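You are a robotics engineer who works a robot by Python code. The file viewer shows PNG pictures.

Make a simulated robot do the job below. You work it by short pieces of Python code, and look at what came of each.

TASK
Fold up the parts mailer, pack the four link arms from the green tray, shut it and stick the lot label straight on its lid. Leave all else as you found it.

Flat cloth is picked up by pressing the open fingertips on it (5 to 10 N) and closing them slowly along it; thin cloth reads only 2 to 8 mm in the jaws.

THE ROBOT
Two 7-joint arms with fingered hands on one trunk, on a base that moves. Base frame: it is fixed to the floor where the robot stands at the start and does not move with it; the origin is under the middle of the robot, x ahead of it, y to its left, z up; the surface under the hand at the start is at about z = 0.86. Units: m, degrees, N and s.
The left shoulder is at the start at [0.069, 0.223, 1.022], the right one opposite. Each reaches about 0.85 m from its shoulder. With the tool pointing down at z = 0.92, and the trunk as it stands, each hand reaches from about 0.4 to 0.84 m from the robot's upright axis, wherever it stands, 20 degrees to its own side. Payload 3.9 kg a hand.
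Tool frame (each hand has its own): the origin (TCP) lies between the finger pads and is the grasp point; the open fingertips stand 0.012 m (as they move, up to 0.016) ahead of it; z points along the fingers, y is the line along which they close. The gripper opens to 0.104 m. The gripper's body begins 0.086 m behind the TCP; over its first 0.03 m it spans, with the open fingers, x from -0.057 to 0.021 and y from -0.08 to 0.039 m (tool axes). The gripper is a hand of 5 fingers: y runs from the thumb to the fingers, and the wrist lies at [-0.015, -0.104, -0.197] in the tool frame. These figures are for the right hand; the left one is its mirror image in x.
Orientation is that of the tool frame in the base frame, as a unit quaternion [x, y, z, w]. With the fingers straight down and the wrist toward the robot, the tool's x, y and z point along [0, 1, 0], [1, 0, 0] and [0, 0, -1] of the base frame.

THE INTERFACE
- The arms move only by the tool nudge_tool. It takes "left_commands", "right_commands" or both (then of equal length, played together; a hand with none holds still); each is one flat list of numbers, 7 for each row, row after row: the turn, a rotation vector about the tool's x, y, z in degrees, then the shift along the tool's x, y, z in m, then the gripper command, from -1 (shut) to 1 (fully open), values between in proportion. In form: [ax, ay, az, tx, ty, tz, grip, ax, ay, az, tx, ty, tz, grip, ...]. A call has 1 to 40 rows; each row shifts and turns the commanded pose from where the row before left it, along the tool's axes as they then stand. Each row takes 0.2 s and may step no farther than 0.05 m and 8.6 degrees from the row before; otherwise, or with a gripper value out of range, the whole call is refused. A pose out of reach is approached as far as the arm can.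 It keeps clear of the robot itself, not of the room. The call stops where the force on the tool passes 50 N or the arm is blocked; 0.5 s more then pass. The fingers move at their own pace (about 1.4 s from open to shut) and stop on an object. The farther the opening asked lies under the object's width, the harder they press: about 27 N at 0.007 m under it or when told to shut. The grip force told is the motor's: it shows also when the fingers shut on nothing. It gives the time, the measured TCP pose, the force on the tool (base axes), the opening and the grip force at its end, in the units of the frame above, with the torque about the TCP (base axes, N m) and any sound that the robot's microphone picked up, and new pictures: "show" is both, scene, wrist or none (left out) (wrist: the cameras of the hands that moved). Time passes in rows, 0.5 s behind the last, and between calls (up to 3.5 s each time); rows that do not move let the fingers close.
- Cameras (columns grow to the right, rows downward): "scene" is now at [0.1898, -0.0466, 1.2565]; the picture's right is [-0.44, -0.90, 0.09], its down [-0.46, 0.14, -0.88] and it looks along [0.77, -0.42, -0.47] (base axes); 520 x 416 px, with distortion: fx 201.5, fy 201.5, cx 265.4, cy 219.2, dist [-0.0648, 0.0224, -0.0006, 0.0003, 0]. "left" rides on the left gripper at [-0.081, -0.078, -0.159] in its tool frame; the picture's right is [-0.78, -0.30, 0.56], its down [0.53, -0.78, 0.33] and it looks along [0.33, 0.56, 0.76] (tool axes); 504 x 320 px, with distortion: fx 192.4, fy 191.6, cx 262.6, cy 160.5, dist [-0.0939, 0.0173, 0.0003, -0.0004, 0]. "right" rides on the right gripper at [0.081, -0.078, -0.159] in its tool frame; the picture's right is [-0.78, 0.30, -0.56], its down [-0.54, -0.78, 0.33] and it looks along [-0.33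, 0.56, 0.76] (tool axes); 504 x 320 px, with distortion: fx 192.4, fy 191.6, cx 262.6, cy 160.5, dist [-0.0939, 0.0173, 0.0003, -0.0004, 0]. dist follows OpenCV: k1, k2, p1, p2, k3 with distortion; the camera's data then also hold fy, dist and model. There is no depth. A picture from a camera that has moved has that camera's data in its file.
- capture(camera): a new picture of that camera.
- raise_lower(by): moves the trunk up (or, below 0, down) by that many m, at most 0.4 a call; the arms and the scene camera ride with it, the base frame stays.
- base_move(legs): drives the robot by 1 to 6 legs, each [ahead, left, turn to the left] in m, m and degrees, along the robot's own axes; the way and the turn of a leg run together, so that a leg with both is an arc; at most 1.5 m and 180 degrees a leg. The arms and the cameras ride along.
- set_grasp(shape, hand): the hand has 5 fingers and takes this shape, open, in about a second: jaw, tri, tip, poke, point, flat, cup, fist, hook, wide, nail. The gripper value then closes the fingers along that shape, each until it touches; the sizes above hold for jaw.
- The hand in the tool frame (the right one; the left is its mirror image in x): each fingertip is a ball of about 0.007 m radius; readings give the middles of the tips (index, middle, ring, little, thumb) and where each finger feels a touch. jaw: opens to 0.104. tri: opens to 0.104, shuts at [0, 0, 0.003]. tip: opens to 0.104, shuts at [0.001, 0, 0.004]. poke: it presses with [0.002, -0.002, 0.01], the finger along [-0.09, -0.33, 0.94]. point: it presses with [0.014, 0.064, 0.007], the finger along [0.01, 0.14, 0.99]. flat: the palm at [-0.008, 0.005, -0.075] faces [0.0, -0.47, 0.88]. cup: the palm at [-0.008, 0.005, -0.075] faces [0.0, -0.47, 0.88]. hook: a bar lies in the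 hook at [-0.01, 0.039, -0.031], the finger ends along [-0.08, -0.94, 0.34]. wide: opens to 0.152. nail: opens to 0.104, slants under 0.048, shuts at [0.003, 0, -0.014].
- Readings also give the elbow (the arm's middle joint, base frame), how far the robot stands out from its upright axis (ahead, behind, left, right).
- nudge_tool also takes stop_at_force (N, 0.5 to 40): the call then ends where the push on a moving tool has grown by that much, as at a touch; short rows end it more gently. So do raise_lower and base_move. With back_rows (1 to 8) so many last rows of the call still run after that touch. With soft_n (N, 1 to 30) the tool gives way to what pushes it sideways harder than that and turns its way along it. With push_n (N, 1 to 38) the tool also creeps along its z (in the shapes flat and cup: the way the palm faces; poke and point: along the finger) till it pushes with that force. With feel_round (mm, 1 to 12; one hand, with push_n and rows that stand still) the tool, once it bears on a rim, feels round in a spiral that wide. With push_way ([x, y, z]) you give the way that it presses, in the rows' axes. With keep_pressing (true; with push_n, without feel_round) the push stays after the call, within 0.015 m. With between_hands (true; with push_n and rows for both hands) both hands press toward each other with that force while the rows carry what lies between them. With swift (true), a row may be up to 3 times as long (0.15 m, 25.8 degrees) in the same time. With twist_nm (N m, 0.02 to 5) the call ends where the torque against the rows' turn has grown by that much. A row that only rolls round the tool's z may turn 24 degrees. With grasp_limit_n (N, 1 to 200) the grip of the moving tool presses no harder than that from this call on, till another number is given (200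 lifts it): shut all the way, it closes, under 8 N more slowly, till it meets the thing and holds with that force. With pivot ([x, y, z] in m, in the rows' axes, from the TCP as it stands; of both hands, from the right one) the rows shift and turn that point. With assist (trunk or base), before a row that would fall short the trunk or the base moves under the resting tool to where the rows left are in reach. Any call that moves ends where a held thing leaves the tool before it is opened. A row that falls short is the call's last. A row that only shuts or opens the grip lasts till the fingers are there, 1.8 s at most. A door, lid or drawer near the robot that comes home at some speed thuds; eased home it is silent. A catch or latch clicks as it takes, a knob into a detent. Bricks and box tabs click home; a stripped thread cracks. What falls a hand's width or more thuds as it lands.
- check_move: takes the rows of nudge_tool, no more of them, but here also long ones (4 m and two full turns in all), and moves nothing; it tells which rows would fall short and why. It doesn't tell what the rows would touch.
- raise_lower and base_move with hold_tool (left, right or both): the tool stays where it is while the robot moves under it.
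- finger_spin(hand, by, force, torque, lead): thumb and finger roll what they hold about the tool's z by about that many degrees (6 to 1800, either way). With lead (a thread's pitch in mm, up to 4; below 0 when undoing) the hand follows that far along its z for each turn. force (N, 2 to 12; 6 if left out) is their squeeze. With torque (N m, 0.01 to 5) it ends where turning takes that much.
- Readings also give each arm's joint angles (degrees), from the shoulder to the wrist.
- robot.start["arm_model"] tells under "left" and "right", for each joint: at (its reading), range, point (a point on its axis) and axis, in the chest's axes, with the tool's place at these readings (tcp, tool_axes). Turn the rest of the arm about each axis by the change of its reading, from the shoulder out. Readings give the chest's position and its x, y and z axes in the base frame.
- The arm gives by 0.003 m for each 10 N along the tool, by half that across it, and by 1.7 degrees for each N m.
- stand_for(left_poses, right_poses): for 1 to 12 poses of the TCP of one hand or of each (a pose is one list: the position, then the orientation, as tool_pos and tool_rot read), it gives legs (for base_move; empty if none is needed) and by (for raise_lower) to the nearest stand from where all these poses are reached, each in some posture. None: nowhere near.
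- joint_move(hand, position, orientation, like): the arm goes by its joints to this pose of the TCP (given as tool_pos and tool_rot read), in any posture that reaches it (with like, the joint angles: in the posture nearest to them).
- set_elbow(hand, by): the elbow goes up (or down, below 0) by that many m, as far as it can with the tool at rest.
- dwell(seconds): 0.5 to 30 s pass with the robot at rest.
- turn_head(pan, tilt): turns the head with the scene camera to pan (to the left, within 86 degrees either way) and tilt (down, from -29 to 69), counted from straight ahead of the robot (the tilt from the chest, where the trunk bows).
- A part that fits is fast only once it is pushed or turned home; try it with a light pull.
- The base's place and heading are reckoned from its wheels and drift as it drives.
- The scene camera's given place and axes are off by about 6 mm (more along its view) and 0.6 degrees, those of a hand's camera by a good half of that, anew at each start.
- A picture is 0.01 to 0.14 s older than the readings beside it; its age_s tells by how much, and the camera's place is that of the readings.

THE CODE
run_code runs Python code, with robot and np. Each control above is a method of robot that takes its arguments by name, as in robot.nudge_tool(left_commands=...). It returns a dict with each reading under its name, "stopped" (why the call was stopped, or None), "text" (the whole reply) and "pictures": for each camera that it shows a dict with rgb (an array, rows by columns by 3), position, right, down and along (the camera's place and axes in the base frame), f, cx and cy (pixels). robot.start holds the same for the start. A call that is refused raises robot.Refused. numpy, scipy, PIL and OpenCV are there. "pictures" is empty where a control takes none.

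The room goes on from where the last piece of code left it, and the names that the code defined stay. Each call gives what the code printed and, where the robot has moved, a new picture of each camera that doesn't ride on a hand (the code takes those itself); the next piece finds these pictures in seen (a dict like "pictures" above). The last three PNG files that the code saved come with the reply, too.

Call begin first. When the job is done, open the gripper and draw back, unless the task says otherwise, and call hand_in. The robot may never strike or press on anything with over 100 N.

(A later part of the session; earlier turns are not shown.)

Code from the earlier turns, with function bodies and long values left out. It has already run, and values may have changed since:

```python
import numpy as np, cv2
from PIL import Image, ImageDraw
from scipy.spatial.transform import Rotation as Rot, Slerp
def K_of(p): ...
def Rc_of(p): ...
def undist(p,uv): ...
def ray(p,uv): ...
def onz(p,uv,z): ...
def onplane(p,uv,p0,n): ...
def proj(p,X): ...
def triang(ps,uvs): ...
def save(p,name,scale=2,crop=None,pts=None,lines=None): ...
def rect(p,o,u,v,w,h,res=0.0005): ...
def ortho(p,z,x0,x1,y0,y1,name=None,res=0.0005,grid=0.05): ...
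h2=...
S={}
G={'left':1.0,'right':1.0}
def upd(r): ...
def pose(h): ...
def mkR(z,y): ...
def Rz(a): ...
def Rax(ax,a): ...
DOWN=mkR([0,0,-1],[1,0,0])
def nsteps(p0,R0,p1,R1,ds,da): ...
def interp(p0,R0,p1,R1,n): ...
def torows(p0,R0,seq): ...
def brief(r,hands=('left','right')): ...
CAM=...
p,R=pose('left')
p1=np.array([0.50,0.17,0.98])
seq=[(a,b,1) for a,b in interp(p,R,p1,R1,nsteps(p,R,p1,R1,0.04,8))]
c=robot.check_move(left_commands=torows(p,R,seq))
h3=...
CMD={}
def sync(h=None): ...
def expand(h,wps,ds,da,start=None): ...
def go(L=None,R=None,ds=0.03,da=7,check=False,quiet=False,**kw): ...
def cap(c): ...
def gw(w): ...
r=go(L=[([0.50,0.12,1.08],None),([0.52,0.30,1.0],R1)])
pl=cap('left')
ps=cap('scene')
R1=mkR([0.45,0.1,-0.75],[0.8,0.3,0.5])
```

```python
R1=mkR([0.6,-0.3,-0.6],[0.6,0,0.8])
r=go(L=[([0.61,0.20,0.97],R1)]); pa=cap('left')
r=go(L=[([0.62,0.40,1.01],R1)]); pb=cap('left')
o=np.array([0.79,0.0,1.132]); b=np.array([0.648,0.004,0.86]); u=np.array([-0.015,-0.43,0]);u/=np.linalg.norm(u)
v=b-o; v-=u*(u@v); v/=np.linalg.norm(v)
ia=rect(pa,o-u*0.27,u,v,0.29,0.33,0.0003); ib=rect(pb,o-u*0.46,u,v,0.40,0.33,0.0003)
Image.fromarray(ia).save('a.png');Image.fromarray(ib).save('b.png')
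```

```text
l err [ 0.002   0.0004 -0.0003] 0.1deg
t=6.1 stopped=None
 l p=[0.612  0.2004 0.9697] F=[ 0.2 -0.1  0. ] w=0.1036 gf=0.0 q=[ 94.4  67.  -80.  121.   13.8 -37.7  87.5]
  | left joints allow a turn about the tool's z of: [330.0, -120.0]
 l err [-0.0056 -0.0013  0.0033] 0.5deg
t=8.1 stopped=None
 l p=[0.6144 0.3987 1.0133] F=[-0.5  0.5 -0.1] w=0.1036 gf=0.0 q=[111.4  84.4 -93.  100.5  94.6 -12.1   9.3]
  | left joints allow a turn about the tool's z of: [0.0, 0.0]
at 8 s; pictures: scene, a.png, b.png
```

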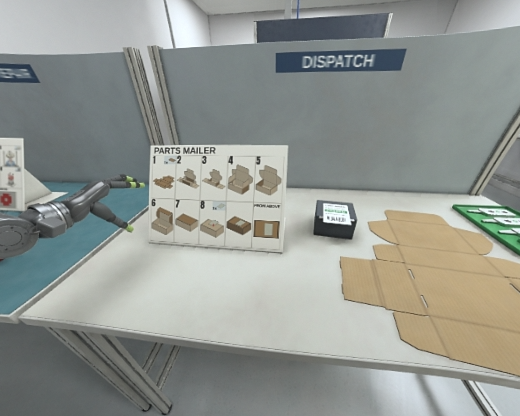

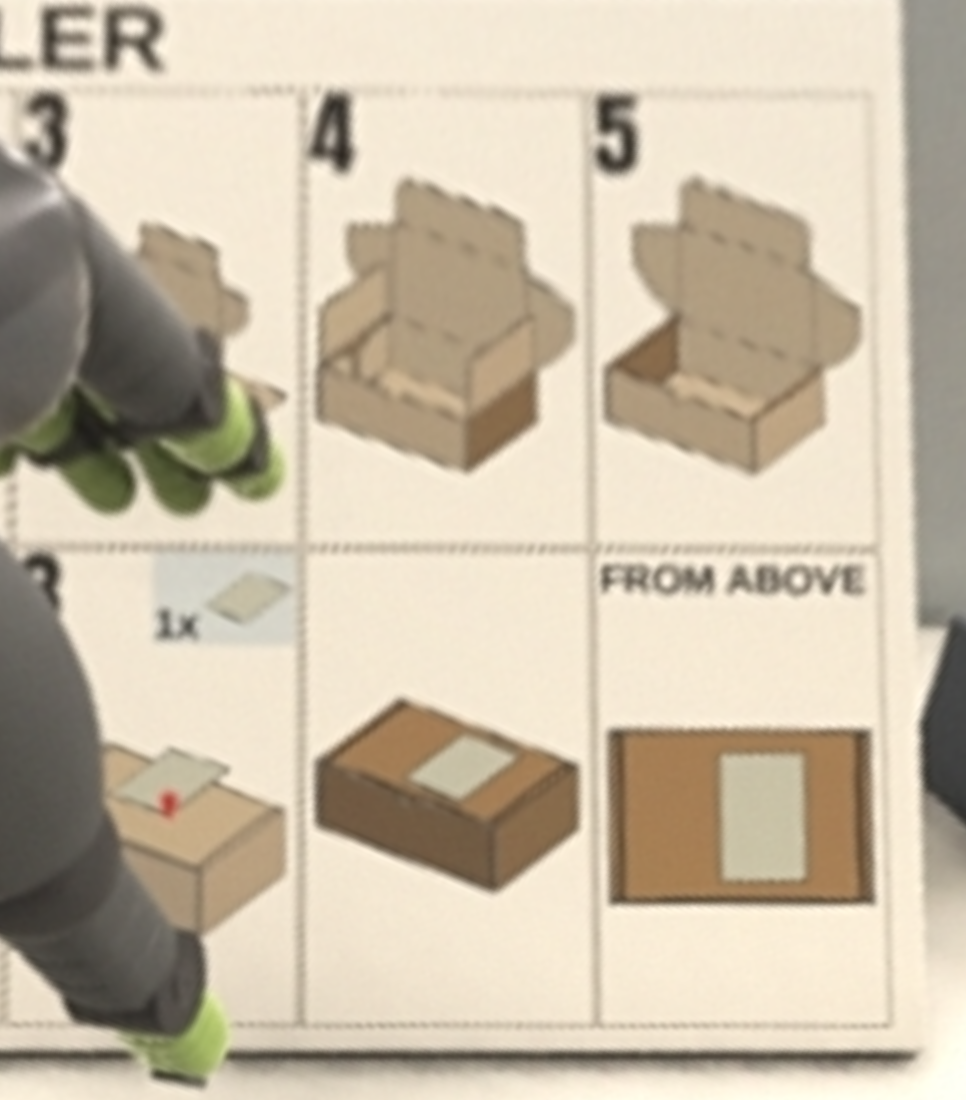

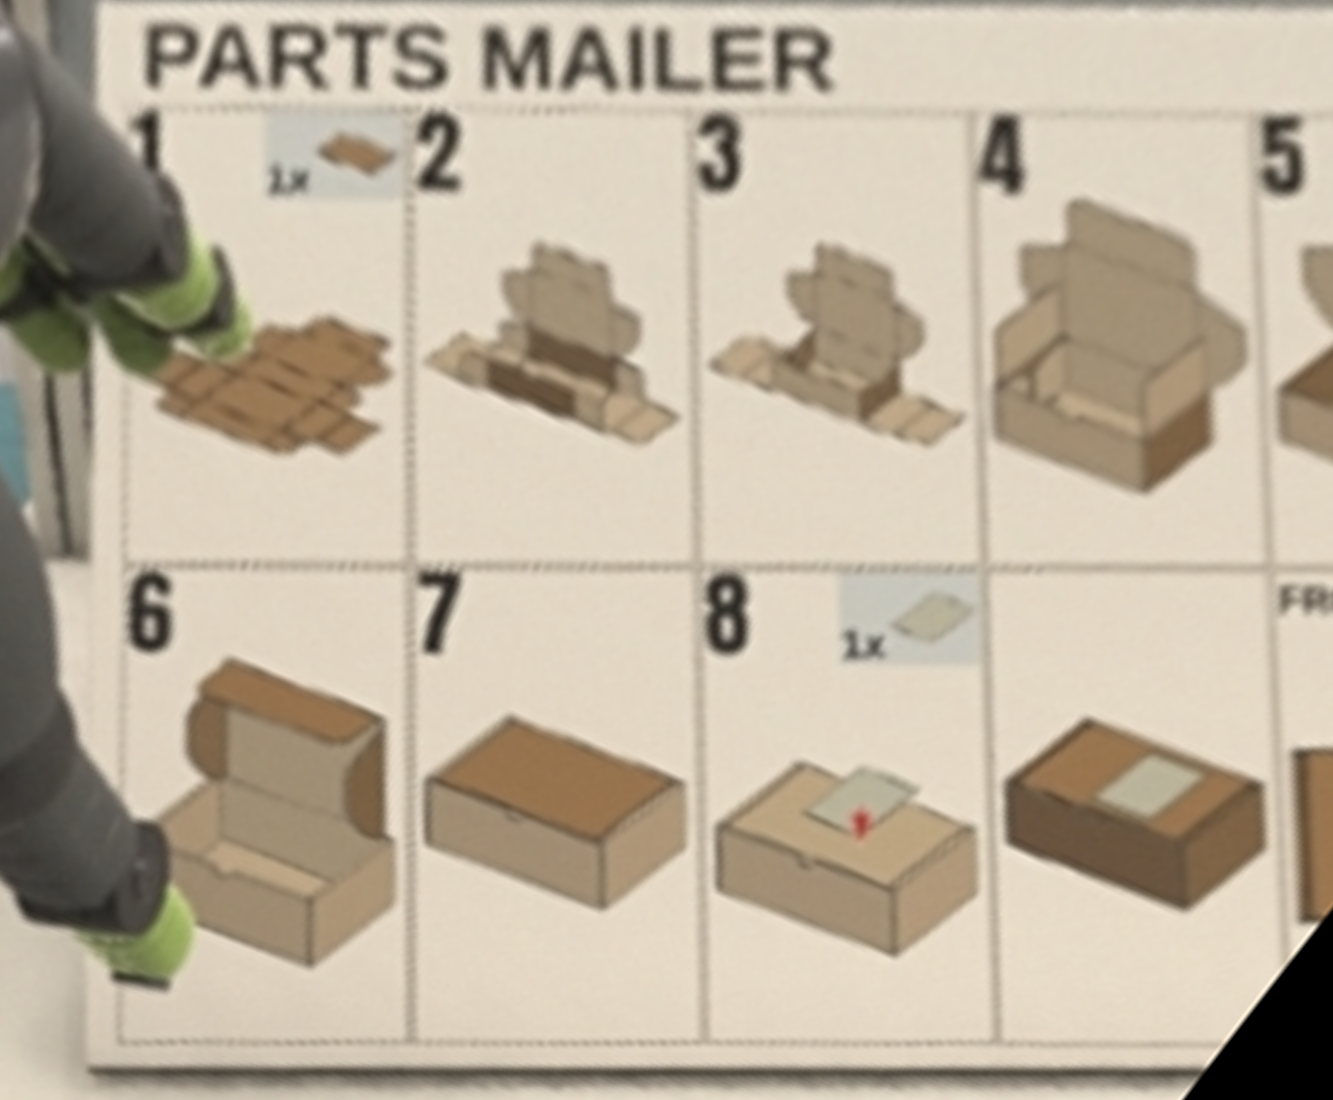

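```python
r=go(L=[([0.50,0.28,1.06],None),([0.42,0.25,1.08],Rz(-30)*DOWN)])
r=upd(robot.raise_lower(by=0.12)); sync(); brief(r); print(S['chest position'],S['chest axes'],S['trunk travel left (down, up)'])
r=upd(robot.base_move(legs=[[0,-0.38,0]])); sync(); brief(r); print(S['robot x, y, heading'],S['stands out'])
r=upd(robot.turn_head(pan=-5,tilt=40)); ps=r['pictures']['scene']; save(ps,'s.png',2.5); print(ps['position'])
```

```text
l err [ 0.0015  0.0016 -0.0015] 0.2deg
t=11.5 stopped=None
 l p=[0.4215 0.2516 1.0785] F=[-0.2 -0.1  0.2] w=0.1036 gf=0.0 q=[135.9  67.6 -79.9 113.3 107.  -87.4  22. ]
  | left joints allow a turn about the tool's z of: [110.0, -150.0]
t=13.5 stopped=None
 l p=[0.4217 0.2526 1.1967] F=[0.3 0.8 0.6] w=0.1036 gf=0.1 q=[ 98.6  58.2 -47.9 107.4  94.2 -98.7  20.8]
 r p=[ 0.3541 -0.3563  1.219 ] F=[0.  0.  0.2] w=0.1034 gf=0.0 q=[ 19.4 119.3  18.1 113.8 113.7 -74.9  30.6]
[-0.0154, -0.0001, 1.1548] [[0.9985, 0.0, -0.0551], [0.0, 1.0, 0.0002], [0.0551, -0.0002, 0.9985]] [-0.27, 0.121]
t=16.6 stopped=None
 l p=[ 0.4236 -0.1262  1.1982] F=[-0.4 -0.5 -0.4] w=0.1036 gf=0.0 q=[ 98.7  58.2 -48.  107.4  94.2 -98.7  20.8]
 r p=[ 0.3533 -0.7337  1.2207] F=[-0.1 -0.8 -0.3] w=0.1034 gf=0.1 q=[ 19.4 119.4  18.1 113.7 113.7 -74.9  30.5]
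[0.0018, -0.3774, -0.3] [0.502, 0.385, 0.571, 0.586]
[ 0.1073 -0.3832  1.3658]
at 18 s; pictures: scene, s.png
```

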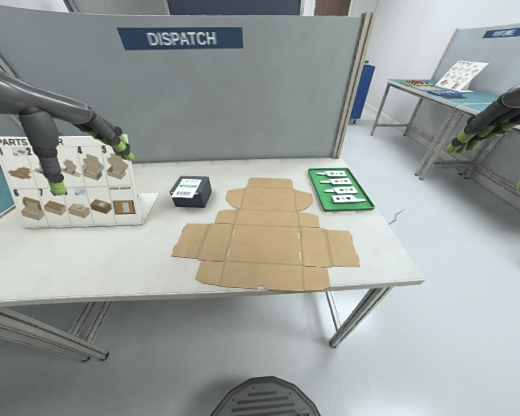

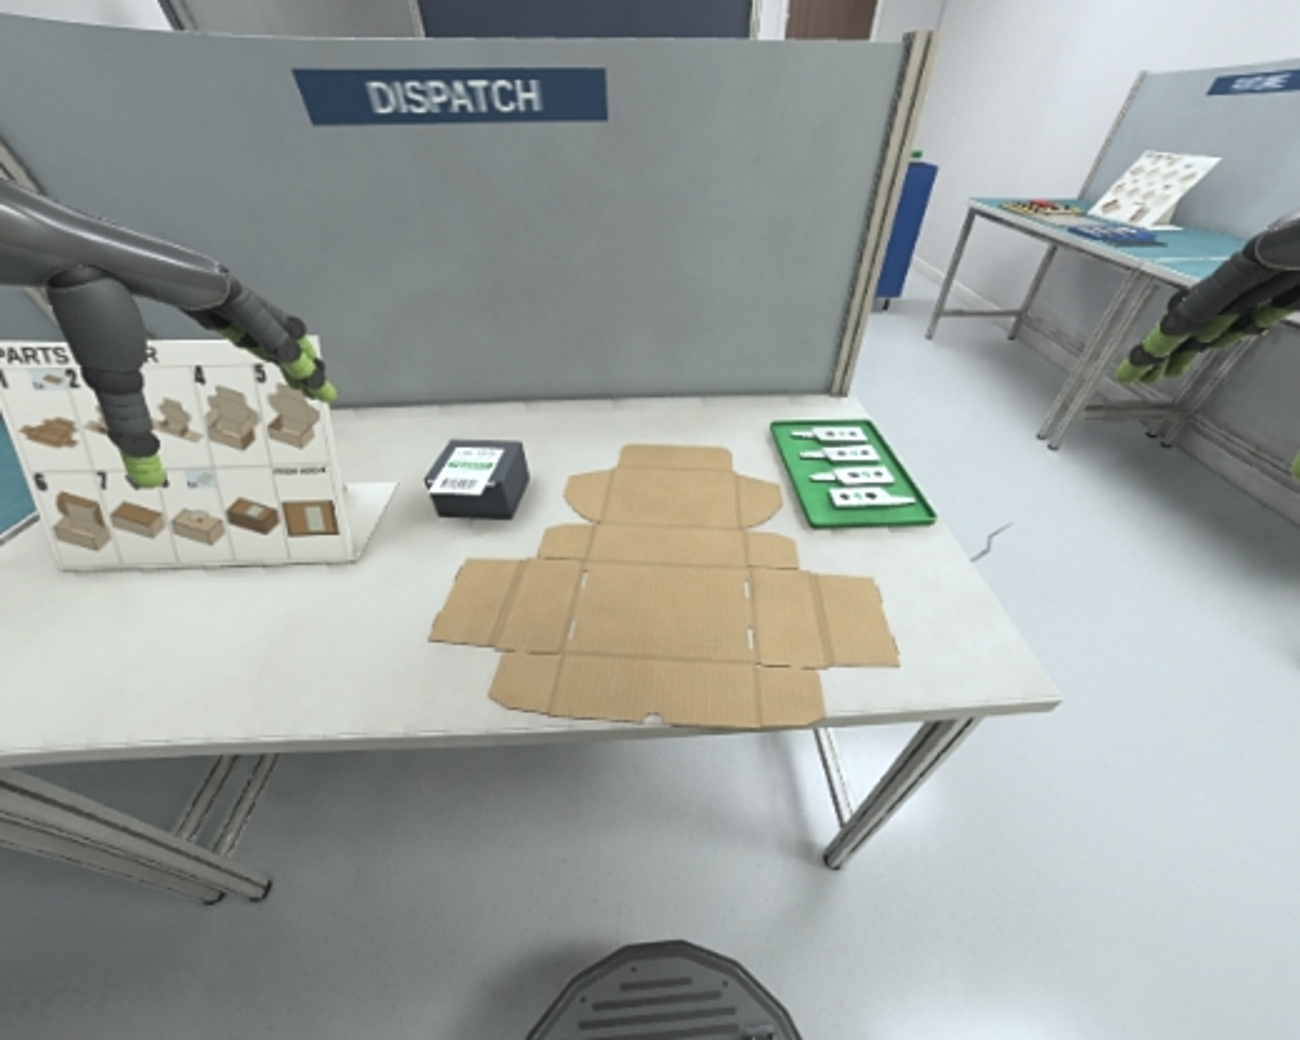

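```python
Rs=Rz(80)*DOWN
go(R=[([0.42,-0.55,1.12],Rs)],check=True)
r=go(R=[([0.42,-0.55,1.12],Rs)])
r=upd(robot.turn_head(pan=-25,tilt=28))
ims=[]
def snap():
    p=cap('scene'); uv=proj(p,[pose('right')[0]])[0]; x,y=int(uv[0]),int(uv[1])
    return np.array(save(p,'t.png',2.5,crop=(x-70,y-120,x+110,y+40)))
for sh in ['jaw','nail','poke','point','flat','hook']:
    r=upd(robot.set_grasp(shape=sh,hand='right')); G['right']=1.0
    print(sh,r['right_gripper_width'],r['right_fingertips']); ims.append(snap())
Image.fromarray(np.vstack([np.hstack(ims[:3]),np.hstack(ims[3:])])).save('t.png')
```

```text
CHECK: every row is in reach
 r err [ 0.0002  0.0019 -0.0007] 0.4deg
t=20.7 stopped=None
 r p=[ 0.4202 -0.5481  1.1193] F=[-0.1  1.  -0.1] w=0.1034 gf=0.0 q=[-36.1 130.5  51.5 101.9 146.8 -60.5 -47. ]
  | right joints allow a turn about the tool's z of: [130.0, -70.0]
jaw 0.1034 [[0.0059, 0.0585, 0.0027], [-0.0106, 0.0596, 0.0038], [-0.0289, 0.0591, 0.0], [-0.0428, 0.0568, -0.0188], [-0.0007, -0.0586, 0.0017]]
nail 0.1033 [[-0.0002, 0.0584, 0.0029], [-0.0088, -0.0041, -0.046], [-0.024, -0.0067, -0.0512], [-0.0363, -0.0091, -0.0564], [-0.0007, -0.0586, 0.0017]]
poke 0.0 [[0.004, -0.0062, 0.0004], [-0.0094, -0.0033, -0.0408], [-0.025, -0.0072, -0.0505], [-0.0379, -0.0094, -0.0561], [0.0161, 0.0049, -0.0359]]
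point 0.0959 [[0.0142, 0.0639, -0.0007], [-0.0089, -0.0079, -0.0562], [-0.0251, -0.0101, -0.0593], [-0.0383, -0.0106, -0.0622], [0.0178, 0.0338, -0.0279]]
flat 0.0959 [[0.0118, 0.0917, -0.0202], [-0.0106, 0.1036, -0.0161], [-0.0314, 0.0894, -0.0145], [-0.0562, 0.0692, -0.0299], [0.0394, 0.0573, -0.0471]]
hook 0.04 [[0.0085, 0.0343, -0.0153], [-0.0099, 0.0393, -0.0079], [-0.0279, 0.0333, -0.0151], [-0.0476, 0.0265, -0.027], [0.0487, 0.05, -0.0433]]
at 29 s; pictures: scene, t.png
```

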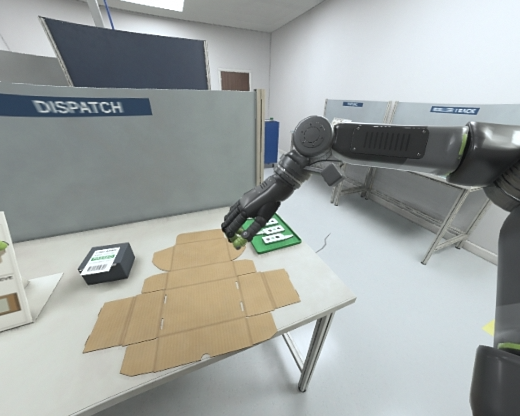

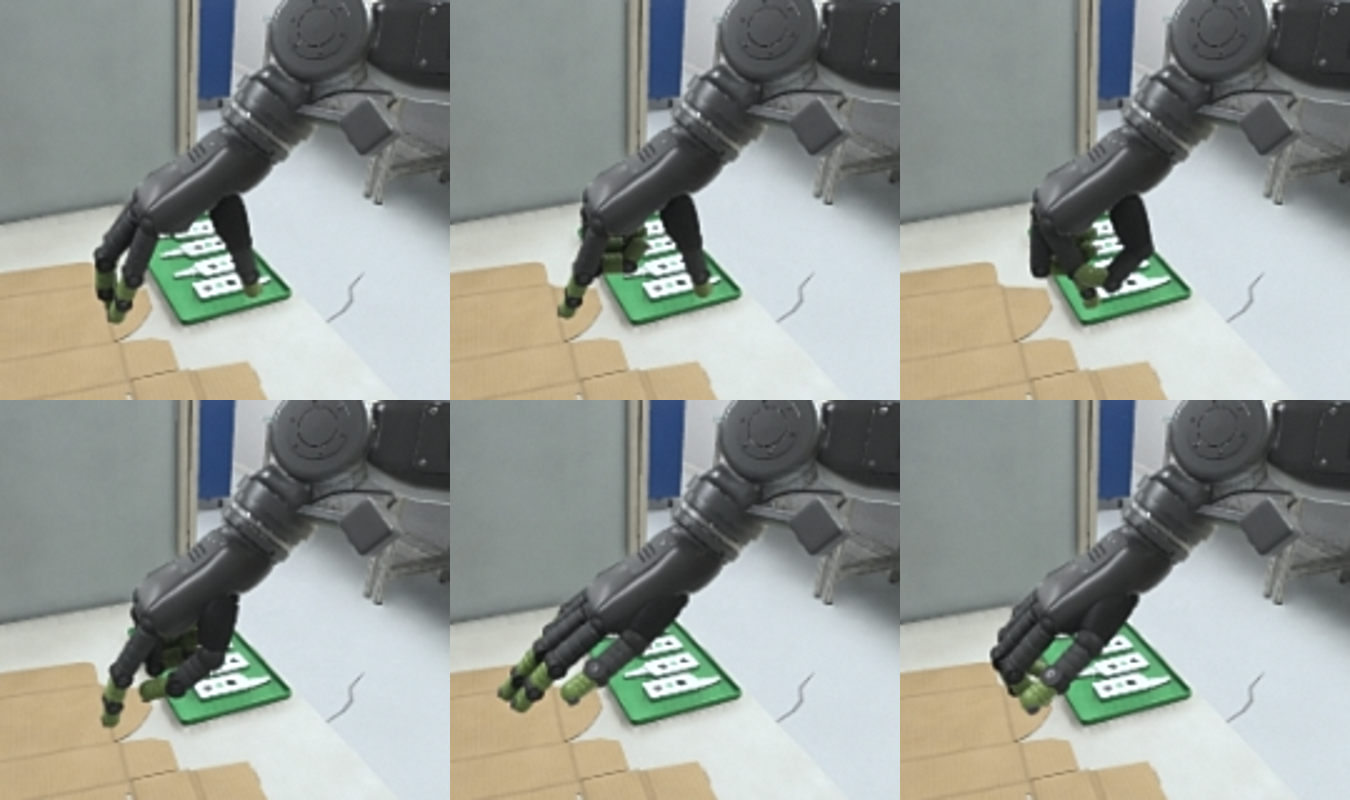

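```python
r=upd(robot.set_grasp(shape='nail',hand='right')); sync()
Rs=mkR([-0.25,0.85,-0.45],[0.4,0.5,0.75])
print(Rs.as_matrix())
for pp in ([0.27,-0.42,1.27],[0.24,-0.42,1.28]):
    go(R=[(pp,Rs)],check=True)
```

```text
[[-0.8802  0.4024 -0.2516]
 [-0.0077  0.518   0.8554]
 [ 0.4745  0.7548 -0.4528]]
CHECK: right hand would fall short: row 9, 10 (row 9: joint 1, 5 at its end (1 is at the shoulder); short by 0.023 m and 7.0 degrees; another posture of the arm reaches the last pose; with assist the robot looks for a place from which the rows are in reach)
CHECK: right hand would fall short: row 9, 10 (row 9: joint 1, 5 at its end (1 is at the shoulder); short by 0.016 m and 5.0 degrees; another posture of the arm reaches the last pose; with assist the robot looks for a place from which the rows are in reach)
at 30 s; pictures: scene
```

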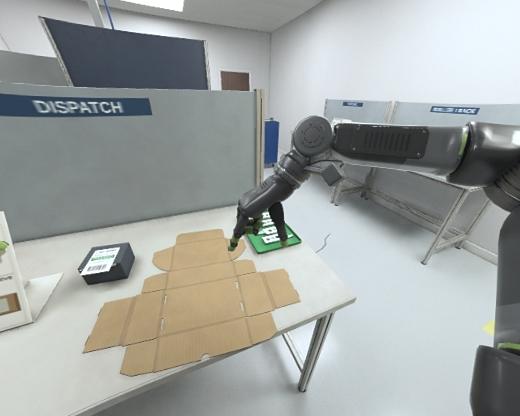

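```python
h4 = r'''
from scipy.optimize import least_squares
AM=robot.start['arm_model']
def _rod(a,t):
    K=np.array([[0,-a[2],a[1]],[a[2],0,-a[0]],[-a[1],a[0],0]]); return np.eye(3)+np.sin(t)*K+(1-np.cos(t))*K@K
_AM={h:dict(at=np.array(m['at']),pt=np.array(m['point']),ax=np.array(m['axis'])/np.linalg.norm(m['axis'],axis=1,keepdims=True),tcp=np.array(m['tcp']),R=Rot.from_matrix(np.array(m['tool_axes']).T).as_matrix(),rng=np.array(m['range'])) for h,m in AM.items()}
def chest(): return np.array(S['chest position']),Rot.from_matrix(np.array(S['chest axes']).T).as_matrix()
def fk(h,q,ch=None):
    m=_AM[h]; t,R=ch or chest(); t=t.copy(); pts=[];axs=[]
    for i in range(7):
        pts.append(t+R@m['pt'][i]); axs.append(R@m['ax'][i])
        Ri=_rod(m['ax'][i],np.radians(q[i]-m['at'][i])); t=t+R@(m['pt'][i]-Ri@m['pt'][i]); R=R@Ri
    return t+R@m['tcp'],R@m['R'],np.array(pts),np.array(axs)
def ik(h,p,R,q0,ch=None,wmid=0.3,it=60):
    m=_AM[h]; lo,hi=m['rng'].T; q=np.clip(np.array(q0,float),lo,hi); Rm=R.as_matrix(); ch=ch or chest()
    for k in range(it):
        a,B,pts,ax=fk(h,q,ch); e=np.r_[p-a,0.2*Rot.from_matrix(Rm@B.T).as_rotvec()]
        J=np.r_[np.cross(ax,a-pts).T,0.2*ax.T]
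        u=(2*q-lo-hi)/(hi-lo); W=np.diag(1/(1+20*u**12))
        Jp=W@J.T@np.linalg.inv(J@W@J.T+1e-5*np.eye(6))
        dq=Jp@e+(np.eye(7)-np.linalg.pinv(J)@J)@(-wmid*u**5)*(k<it-8)
        dq*=min(1,0.3/(np.abs(dq).max()+1e-9)); q=np.clip(q+np.degrees(dq),lo,hi)
    a,B,pts,ax=fk(h,q,ch); err=np.linalg.norm(np.r_[p-a,0.2*Rot.from_matrix(Rm@B.T).as_rotvec()])
    return q,err,float(np.minimum(q-lo,hi-q).min()),pts
def iks(h,p,R,ch=None,n=10,show=True):
    rs=np.random.RandomState(0); lo,hi=_AM[h]['rng'].T; out=[]
    for q0 in [np.array(S[h+'_joint angles'])]+[lo+(hi-lo)*(0.15+0.7*rs.rand(7)) for _ in range(n)]:
        q,e,mg,pts=ik(h,np.array(p,float),R,q0,ch)
        if e<0.002 and not any(np.abs(q-o[0]).max()<15 for o in out): out.append((q,mg,pts[3]))
    out.sort(key=lambda o:-o[1])
    if show:
        for q,mg,el in out[:4]: print(h,np.round(q),'margin %.0f'%mg,'elbow',np.round(el,2))
        if not out: print(h,'no ik')
    return out
def jm(h,p,R,like=None):
    kw={} if like is None else {'like':[float(x) for x in like]}
    r=upd(robot.joint_move(hand=h,position=[float(x) for x in p],orientation=[float(x) for x in R.as_quat()],**kw)); sync(); brief(r,[h]); return r
def shape(h,s):
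    r=upd(robot.set_grasp(shape=s,hand=h)); G[h]=1.0; sync(h); return r
def tips(h):
    p,R=pose(h); return p+R.apply(np.array(S[h+'_fingertips']))
'''
open('h4.py','w').write(h4); exec(h4)
for h in ('left','right'):
    a,B,pts,ax=fk(h,S[h+'_joint angles']); print(a-pose(h)[0],np.degrees((Rot.from_matrix(B).inv()*pose(h)[1]).magnitude()),pts[3],S[h+'_elbow'])
o=iks('right',[0.26,-0.42,1.27],Rs)
o=iks('right',[0.5,-0.5,0.9],DOWN)
o=iks('right',[0.5,-0.5,0.9],Rz(90)*DOWN)
o=iks('right',[0.5,-0.5,0.9],Rz(45)*DOWN)
```

```text
[-0.0012  0.0023  0.0003] 0.16374311778325684 [0.2136 0.1196 1.1842] [0.213, 0.1177, 1.1832]
[0.0001 0.0013 0.0024] 0.29545474750894296 [ 0.1745 -0.836   1.3212] [0.1719, -0.8389, 1.3183]
right [ 55.  27.  -4. 134. 105. -64.  30.] margin 10 elbow [ 0.27 -0.74  0.99]
right [ 140.   70. -115.  134. -151.  -27.  -64.] margin 10 elbow [ 0.12 -0.9   1.24]
right [  54.   21.   -1.  134.  -77.   70. -148.] margin 10 elbow [ 0.28 -0.72  0.98]
right [122.  71. -95. 134.  14.  24. 131.] margin 10 elbow [ 0.13 -0.9   1.21]
right [  94.   40. -101.  113. -131.   71.  -98.] margin 31 elbow [ 0.29 -0.79  1.15]
right [ 71.  39. -73. 113.  40. -85.  69.] margin 30 elbow [ 0.27 -0.79  1.06]
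right [  45.   24.  -40.  113.   23. -100.   45.] margin 15 elbow [ 0.24 -0.72  0.94]
right [ 29. -23.   1. 113. 158. 100. 170.] margin 0 elbow [ 0.18 -0.47  0.89]
right [ 88.  41. -92.  85. -64.  60. 124.] margin 48 elbow [ 0.28 -0.8   1.13]
right [ 68.  37. -61.  85.  97. -76. -51.] margin 39 elbow [ 0.27 -0.78  1.05]
right [ 59.  42. -55. 105.  64. -69.   7.] margin 39 elbow [ 0.24 -0.8   1.02]
right [  94.   47. -101.  105. -103.   44. -162.] margin 10 elbow [ 0.26 -0.82  1.15]
right [  38.   16.  -17.  105. -138.   96.  167.] margin 5 elbow [ 0.22 -0.68  0.91]
right [-60. 144.  42. 105.  89. -20.  24.] margin 3 elbow [ 0.27 -0.78  1.26]
at 30 s; pictures: none, as the robot has not moved
```

```python
r=jm('right',[0.27,-0.42,1.26],Rs,like=[55,27,-4,134,105,-64,30])
r=upd(robot.turn_head(pan=-10,tilt=28))
ims=[]
def snap(h='right',sc=2.8):
    p=cap('scene'); uv=proj(p,[pose(h)[0]])[0]; x,y=int(uv[0]),int(uv[1])
    return np.array(save(p,'t.png',sc,crop=(x-70,y-90,x+90,y+90)))
for g in [1,0.3,gw(0.048),gw(0.03),gw(0.015),-1]:
    r=go(R=(None,None,g),quiet=True); print(round(g,2),r['right_gripper_width'],r['right_fingertips'][0],r['right_fingertips'][4]); ims.append(snap())
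Image.fromarray(np.vstack([np.hstack(ims[:3]),np.hstack(ims[3:])])).save('t.png')
```

```text
t=33.1 stopped=None
 r p=[ 0.2706 -0.4201  1.2593] F=[-0.3  0.3  0.2] w=0.1038 gf=0.0 q=[-25.1 116.4  44.8 132.5  45.3  32.8  99. ]
1 0.1038 [0.0004, 0.0581, 0.0019] [0.0, -0.0588, 0.0017]
0.3 0.0695 [-0.0007, 0.039, 0.0018] [-0.0004, -0.0398, 0.0017]
-0.08 0.0477 [0.0008, 0.0304, -0.0141] [0.0013, -0.0309, -0.0139]
-0.42 0.0294 [0.001, 0.0218, -0.0138] [0.002, -0.0214, -0.016]
-0.71 0.0147 [0.0026, 0.0142, -0.0142] [0.0023, -0.0154, -0.0154]
-1 0.0 [0.0036, 0.0058, -0.0131] [0.0023, -0.0062, -0.0151]
at 42 s; pictures: scene, t.png
```

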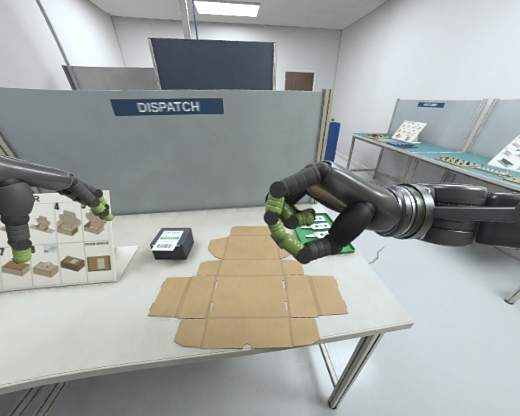

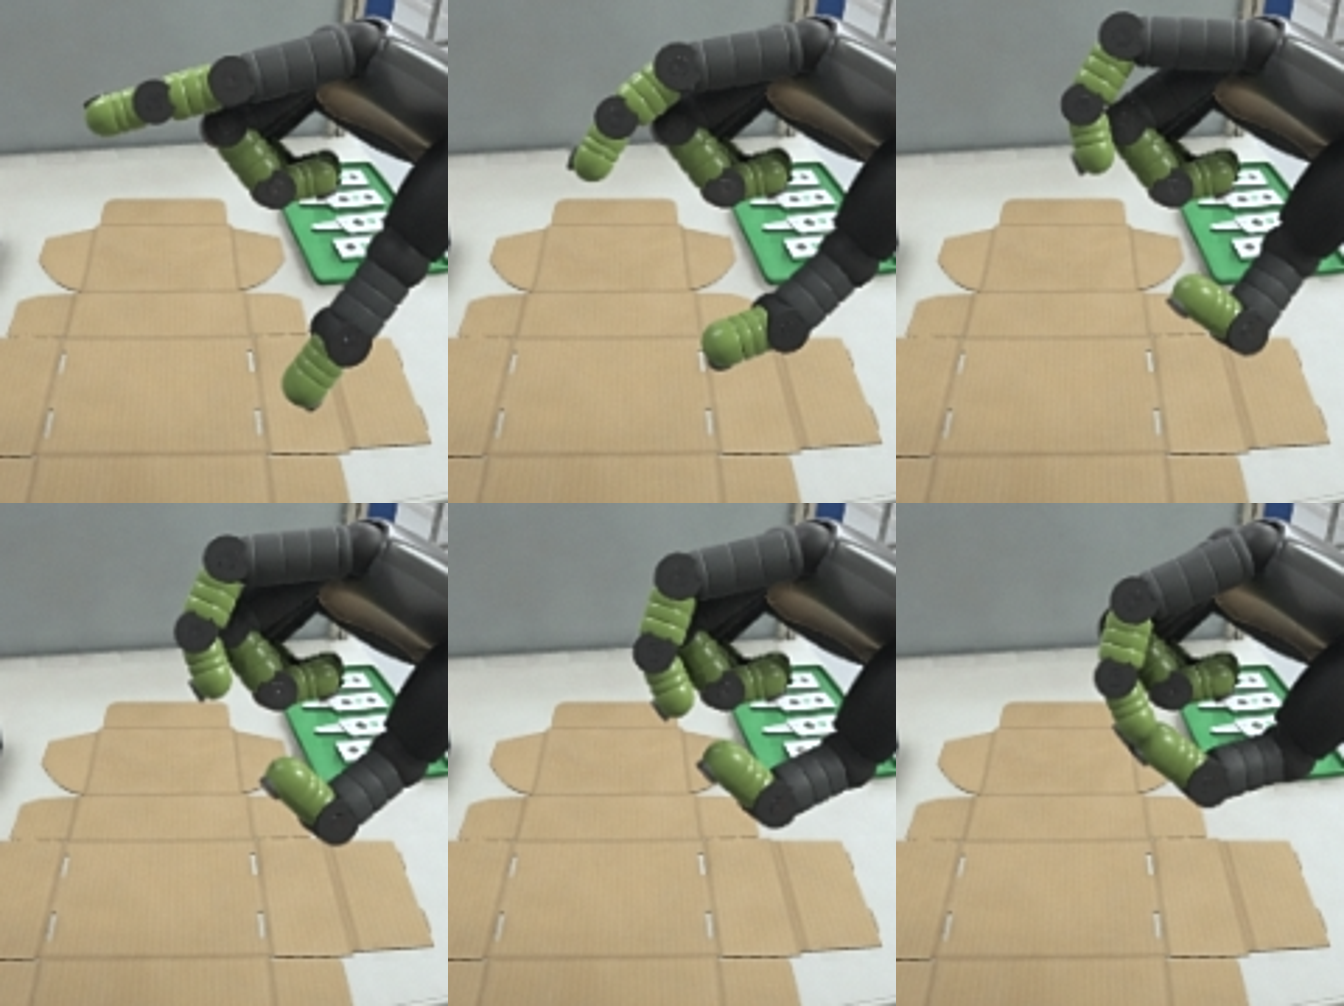

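```python
Rd=Rz(45)*DOWN
o=iks('right',[0.5,-0.55,1.05],Rd)
r=jm('right',[0.5,-0.55,1.05],Rd,like=[80,45,-65,105,70,-75,10])
print(S['chest position'])
pr=cap('right'); save(pr,'r.png',2.5)
```

```text
right [ 82.  49. -58. 103.  85. -78.   5.] margin 37 elbow [ 0.25 -0.83  1.12]
right [-46. 133.  52. 103. 116. -42.  -2.] margin 14 elbow [ 0.21 -0.83  1.3 ]
right [-31. 147.  26. 103. -29.  27. 154.] margin 0 elbow [ 0.2  -0.77  1.37]
t=46.1 stopped=None
 r p=[ 0.5014 -0.5501  1.0496] F=[-0.5 -0.1 -0.3] w=0.0000 gf=27.1 q=[ 81.8  49.  -56.9 103.   84.3 -78.4   5.5]
[-0.0121, -0.3749, 1.1539]
at 46 s; pictures: scene, r.png
```

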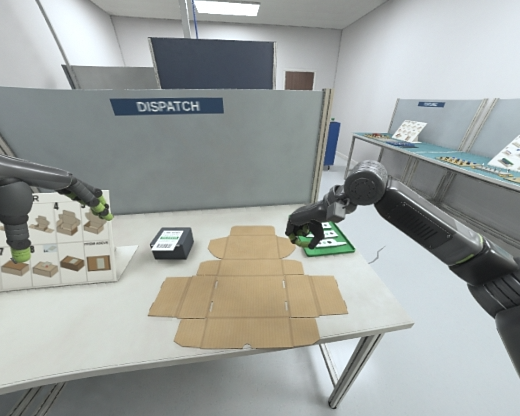

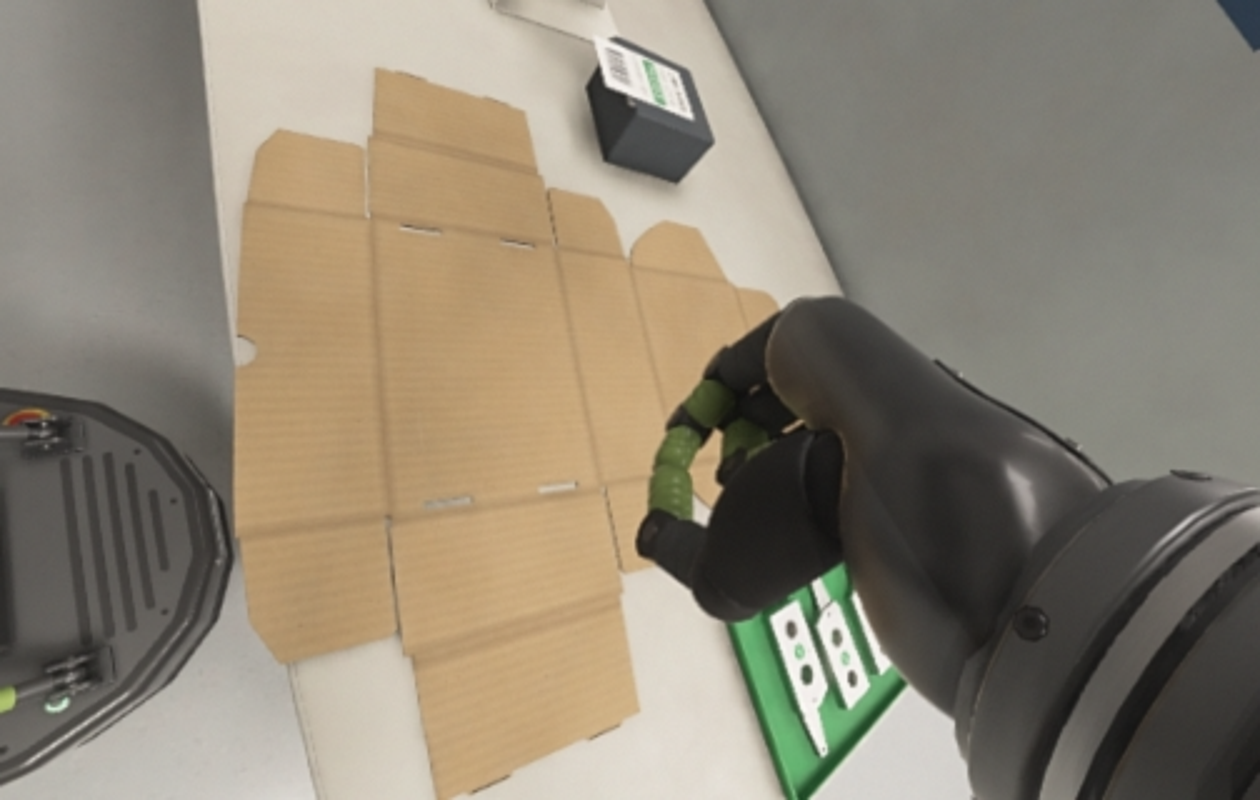

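```python
prA=pr
shape('right','poke')
def touch(h,d,dist,f=3,step=0.003,**kw):
    p,R=CMD[h]; d=np.array(d,float); d/=np.linalg.norm(d)
    r=go(**{h[0].upper():(p+d*dist,R)},ds=step,stop_at_force=f,quiet=True,**kw); return r
r=go(R=[([0.43,-0.78,0.95],Rd),([0.43,-0.78,0.895],Rd)])
r=touch('right',[0,0,-1],0.04,f=3,step=0.002)
print(tips('right')[0]); print(r['text'])
pr=cap('right'); save(pr,'r.png',2.5)
```

```text
r err [-0.0008 -0.0004  0.0004] 0.2deg
t=51.2 stopped=None
 r p=[ 0.4292 -0.7804  0.8954] F=[ 0.9  0.2 -0.1] w=0.0000 gf=0.0 q=[ 50.8  83.6 -54.2  99.9 106.5 -53.6 -38.5]
  | right joints allow a turn about the tool's z of: [180.0, -150.0]
 r err [-0.0004 -0.0007  0.0157] 0.1deg
t=54.7 stopped=stopped in row 15 (right hand): the force on the tool changed by as much as was asked; the commanded pose now lies on the row's line, as far along as the tool got
 r p=[ 0.4288 -0.7811  0.8711] F=[ 0.2  0.  -0.6] w=0.0000 gf=0.0 q=[ 48.3  82.6 -55.4  98.9 106.2 -50.4 -40.2]
  | right joints allow a turn about the tool's z of: [180.0, -150.0]
  | stopped in row 15 (right hand): the force on the tool changed by as much as was asked; the commanded pose now lies on the row's line, as far along as the tool got
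[ 0.4258 -0.7798  0.8685]
clock: 54.7
left_tool_pos: [0.4244, -0.1258, 1.1977]
left_tool_rot: [0.869, 0.495, 0.001, 0.001]
left_contact_force: [0.7, 0.1, -0.8]
left_torque: [0.01, 0.02, -0.02]
left_gripper_width: 0.1036
left_finger_force: 0.1
left_shape: jaw
left_fingertips: [[-0.0057, 0.0579, 0.0025], [0.0099, 0.0598, 0.004], [0.0275, 0.0597, 0.0005], [0.0427, 0.0576, -0.0192], [0.0004, -0.0586, 0.0016]]
left_joint angles: [98.9, 58.2, -48.1, 107.3, 94.3, -98.7, 20.8]
left_elbow: [0.21, 0.1196, 1.1868]
right_tool_pos: [0.4288, -0.7811, 0.8711]
right_tool_rot: [0.381, 0.924, -0.001, -0.001]
right_contact_force: [0.2, 0.0, -0.6]
right_torque: [0.01, -0.01, 0.01]
right_gripper_width: 0.0
right_finger_force: 0.0
right_shape: poke
right_fingertips: [[0.003, -0.0012, 0.0026], [-0.0087, -0.0038, -0.0473], [-0.0245, -0.0071, -0.0544], [-0.0365, -0.0091, -0.062], [0.0065, -0.0031, -0.0404]]
right_joint angles: [48.3, 82.6, -55.4, 98.9, 106.2, -50.4, -40.2]
right_elbow: [0.0704, -0.9214, 1.1206]
right joints allow a turn about the tool's z of: [180.0, -150.0]
trunk travel left (down, up): [-0.269, 0.122]
robot x, y, heading: [0.0018, -0.3774, -0.3]
stands out: [0.502, 0.385, 0.572, 0.608]
chest position: [-0.0138, -0.3762, 1.1544]
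chest axes: [[0.9984, -0.0069, -0.0558], [0.0069, 1.0, 0.0007], [0.0558, -0.0011, 0.9984]]
head pan, tilt: [-10.0, 27.9]
stopped in row 15 (right hand): the force on the tool changed by as much as was asked; the commanded pose now lies on the row's line, as far along as the tool got
at 55 s; pictures: scene, r.png
```

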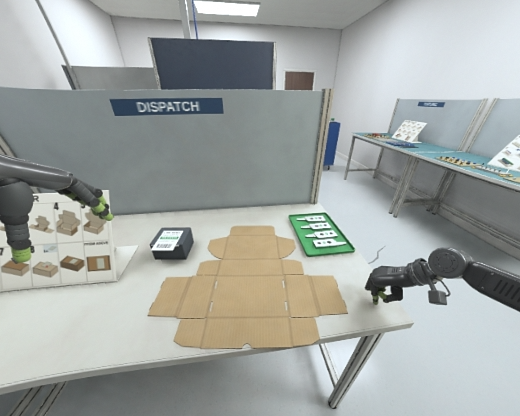

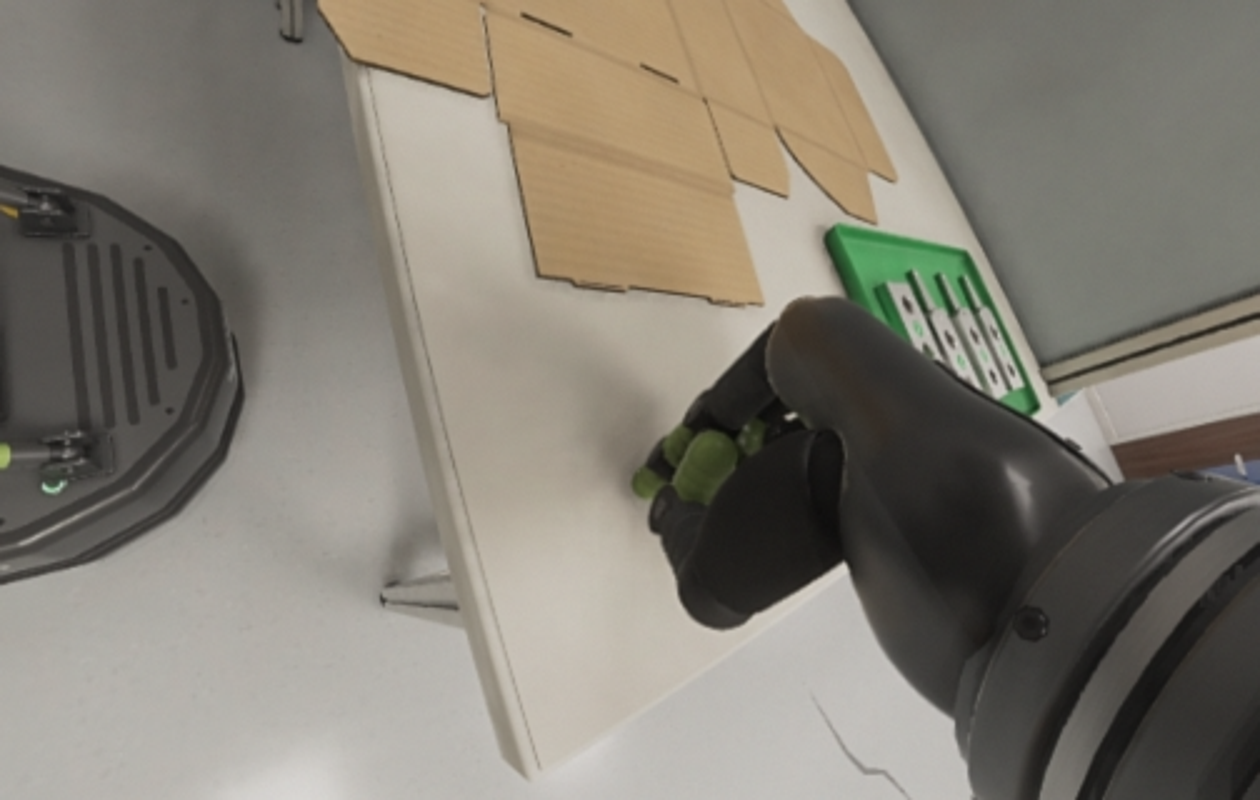

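```python
def rel(h,d,n=1,hold=3,**kw):
    p,R=pose(h); d=R.inv().apply(np.array(d,float))/n
    rows=([0,0,0]+[float(x) for x in d]+[G[h]])*n+([0,0,0,0,0,0,G[h]])*hold
    r=upd(robot.nudge_tool(**{h+'_commands':rows},**kw)); sync(h); return r
for i in range(7):
    r=rel('right',[0,0,-0.0007]); print(r['right_tool_pos'],r['right_contact_force'],tips('right')[0],[l for l in r['text'].split('\n') if 'mean' in l or 'touch' in l])
    if r['right_contact_force'][2]>7: break
for i in range(2):
    r=rel('right',[0,0,0]); print('hold',r['right_tool_pos'],r['right_contact_force'])
print(r['text'])
```

```text
[0.4278, -0.7797, 0.8716] [-0.1, 0.3, 3.8] [ 0.4276 -0.7781  0.869 ] ['left_mean force: [-0.36, 0.29, -0.24]', 'right_mean force: [0.35, -0.81, 1.93]', 'right_touch: [[0.006, 0.0028, 0.0109], -, -, -, -]']
[0.4278, -0.78, 0.8715] [0.4, -0.8, 4.0] [ 0.4264 -0.7785  0.8685] ['left_mean force: [0.11, -0.05, -0.02]', 'right_mean force: [0.34, -0.2, 2.98]', 'right_touch: [[0.0052, 0.0027, 0.0107], -, -, -, -]']
[0.4279, -0.7799, 0.8714] [-2.2, -0.7, 3.6] [ 0.4265 -0.7784  0.8684] ['left_mean force: [-0.22, 0.3, -0.19]', 'right_mean force: [-0.46, -0.81, 4.38]', 'right_touch: [[0.0048, 0.0042, 0.011], -, -, -, -]']
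[0.4276, -0.7802, 0.8719] [-1.9, -0.2, 5.9] [ 0.427  -0.7779  0.8687] ['left_mean force: [-0.13, 0.23, 0.14]', 'right_mean force: [-1.11, -0.14, 5.95]', 'right_touch: [[0.0043, 0.004, 0.0101], -, -, -, -]']
[0.4304, -0.7794, 0.8703] [0.6, 0.5, 2.5] [ 0.426  -0.7797  0.8672] ['left_mean force: [0.04, 0.4, -0.24]', 'right_mean force: [0.77, 0.84, 4.71]', 'right_touch: [[0.006, -0.0011, 0.0097], -, -, -, -]']
[0.4301, -0.7801, 0.8687] [-0.4, -0.5, 1.9] [ 0.4215 -0.7827  0.8698] ['left_mean force: [0.17, 0.09, -0.16]', 'right_mean force: [0.27, 0.36, 1.2]', 'right_touch: [[0.0071, -0.0064, 0.0067], -, -, -, -]']
[0.4285, -0.7798, 0.8679] [-0.5, -1.4, 2.3] [ 0.4199 -0.7824  0.869 ] ['left_mean force: [0.15, -0.17, 0.09]', 'right_mean force: [0.3, -0.88, 2.53]', 'right_touch: [[0.0069, -0.0071, 0.0068], -, -, -, -]']
hold [0.4283, -0.7794, 0.8681] [0.0, -0.5, 3.5]
hold [0.4281, -0.7796, 0.8682] [0.0, 0.1, 3.0]
clock: 65.2
left_tool_pos: [0.4241, -0.1251, 1.1975]
left_tool_rot: [0.869, 0.495, 0.001, 0.001]
left_contact_force: [1.2, -0.4, -0.1]
left_mean force: [-0.04, -0.01, -0.1]
left_torque: [0.01, 0.02, -0.01]
left_gripper_width: 0.1036
left_finger_force: 0.0
left_shape: jaw
left_fingertips: [[-0.0057, 0.0579, 0.0025], [0.0099, 0.0598, 0.004], [0.0275, 0.0597, 0.0005], [0.0427, 0.0576, -0.0192], [0.0004, -0.0586, 0.0016]]
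left_joint angles: [98.9, 58.2, -48.1, 107.3, 94.3, -98.7, 20.8]
left_elbow: [0.21, 0.1196, 1.1868]
right_tool_pos: [0.4281, -0.7796, 0.8682]
right_tool_rot: [0.382, 0.924, -0.002, -0.001]
right_contact_force: [0.0, 0.1, 3.0]
right_mean force: [-0.18, -0.8, 2.92]
right_torque: [0.02, 0.01, 0.0]
right_gripper_width: 0.0
right_finger_force: 0.0
right_shape: poke
right_fingertips: [[0.0043, -0.0079, -0.0011], [-0.0087, -0.0038, -0.0473], [-0.0245, -0.0071, -0.0544], [-0.0365, -0.0091, -0.062], [0.0065, -0.0031, -0.0404]]
right_touch: [[0.0071, -0.0064, 0.0079], -, -, -, -]
right_joint angles: [47.9, 82.5, -55.5, 98.9, 106.1, -50.0, -40.4]
right_elbow: [0.0749, -0.9169, 1.1183]
right joints allow a turn about the tool's z of: [180.0, -150.0]
trunk travel left (down, up): [-0.269, 0.122]
robot x, y, heading: [0.0018, -0.3774, -0.3]
stands out: [0.502, 0.385, 0.572, 0.608]
chest position: [-0.013, -0.3753, 1.1541]
chest axes: [[0.9984, -0.0069, -0.0553], [0.0069, 1.0, 0.0004], [0.0553, -0.0008, 0.9985]]
head pan, tilt: [-10.0, 27.9]
at 65 s; pictures: scene
```

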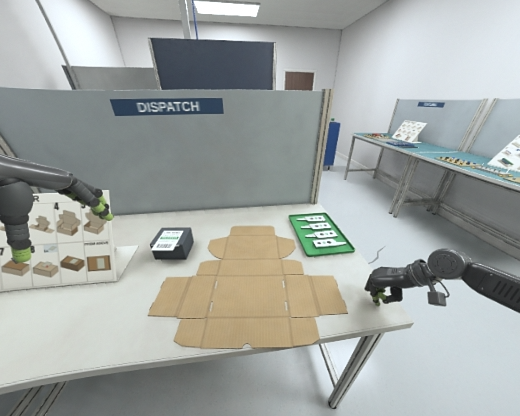

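```python
h3b = r'''
def go(L=None,R=None,ds=0.03,da=7,check=False,quiet=False,free=False,hold=0,**kw):
    seqs={}
    for h,w in (('left',L),('right',R)):
        if w is not None:
            if isinstance(w,tuple): w=[w]
            seqs[h]=expand(h,w,ds,da)
    n=max(len(s) for s in seqs.values())+hold
    for h,s in seqs.items(): s+= [s[-1]]*(n-len(s))
    if check:
        out={}
        for h,s in seqs.items():
            if len(s)>40: s=[s[int(round(i))] for i in np.linspace(0,len(s)-1,40)]
            out[h+'_commands']=torows(*CMD[h],s)
        c=robot.check_move(**out); print('CHECK:',' / '.join(l for l in c['text'].split('\n') if 'fingertips' not in l)); return c
    for i in range(0,n,40):
        args={h+'_commands':torows(*CMD[h],s[i:i+40]) for h,s in seqs.items()}
        r=upd(robot.nudge_tool(**args,**kw))
        for h,s in seqs.items():
            last=s[i:i+40][-1]; G[h]=last[2]
            p,Rm=pose(h); e=np.linalg.norm(p-last[0]); ea=np.degrees((Rm.inv()*last[1]).magnitude())
            if (not quiet or e>0.004) and i+40>=n: print(' %s err %s %.1fdeg'%(h[0],p-last[0],ea))
            if r['stopped'] or 'push_n' in kw or 'soft_n' in kw: sync(h)
            elif free: CMD[h]=(last[0]+0.6*(p-last[0]),last[1]*Rot.from_rotvec(0.6*(last[1].inv()*Rm).as_rotvec()))
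            else: CMD[h]=(last[0],last[1])
        if r['stopped']: break
    if not quiet or r['stopped']: brief(r,list(seqs))
    return r
def brief(r,hands=('left','right')):
    s='t=%.1f stopped=%s'%(r['clock'],r['stopped'])
    for h in hands:
        s+='\n %s p=%s F=%s w=%.4f gf=%.1f q=%s'%(h[0],np.array(r[h+'_tool_pos']),np.array(r.get(h+'_mean force',r[h+'_contact_force'])),r[h+'_gripper_width'],r[h+'_finger_force'],np.round(r[h+'_joint angles']))
    known=('clock','left_tool','right_tool','left_contact_force','right_contact_force','left_torque','right_torque','left_gripper','right_gripper','left_finger_force','right_finger_force','left_fingertips','right_fingertips','left_shape','right_shape','left_joint','right_joint','left_elbow','right_elbow','trunk travel','robot x','stands out','chest','head pan','left_mean','right_mean','left joints allow','right joints allow','stopped in')
    for l in r['text'].split('\n'):
        if l.strip() and not l.startswith(known): s+='\n  | '+l[:300]
    print(s)
def shape(h,s):
    r=upd(robot.set_grasp(shape=s,hand=h)); G[h]=1.0; return r
'''
open('h3b.py','w').write(h3b); exec(h3b)
sync()
r=go(R=([0.43,-0.78,0.95],Rd),quiet=True); sync()
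views={'right':[],'left':[],'scene':[]}
def capv(h):
    r=robot.dwell(seconds=0.5); upd(r); p=cap(h); p['tool']=pose(h) if h!='scene' else None; views[h].append(p); return p
for pp,a in [([0.50,-0.55,1.03],45),([0.55,-0.62,0.98],80),([0.56,-0.56,0.98],10),([0.58,-0.50,1.03],-20),([0.70,-0.55,0.97],30),([0.52,-0.48,0.96],50)]:
    r=go(R=(pp,Rz(a)*DOWN),free=True,quiet=True); capv('right')
r=go(R=([0.45,-0.75,1.08],Rd),free=True)
ims=[np.array(ortho(p,0.863,0.32,0.98,-0.78,-0.08,res=0.0015,grid=0.1)) for p in views['right']]
Image.fromarray(np.vstack([np.hstack(ims[:3]),np.hstack(ims[3:])])).save('t.png')
```

```text
r err [-0.0002 -0.0007  0.0007] 0.3deg
t=85.2 stopped=None
 r p=[ 0.4498 -0.7507  1.0807] F=[ 0.2  0.  -0.1] w=0.0000 gf=0.1 q=[ 73.  73. -41.  97. 102. -85. -21.]
at 85 s; pictures: scene, t.png
```

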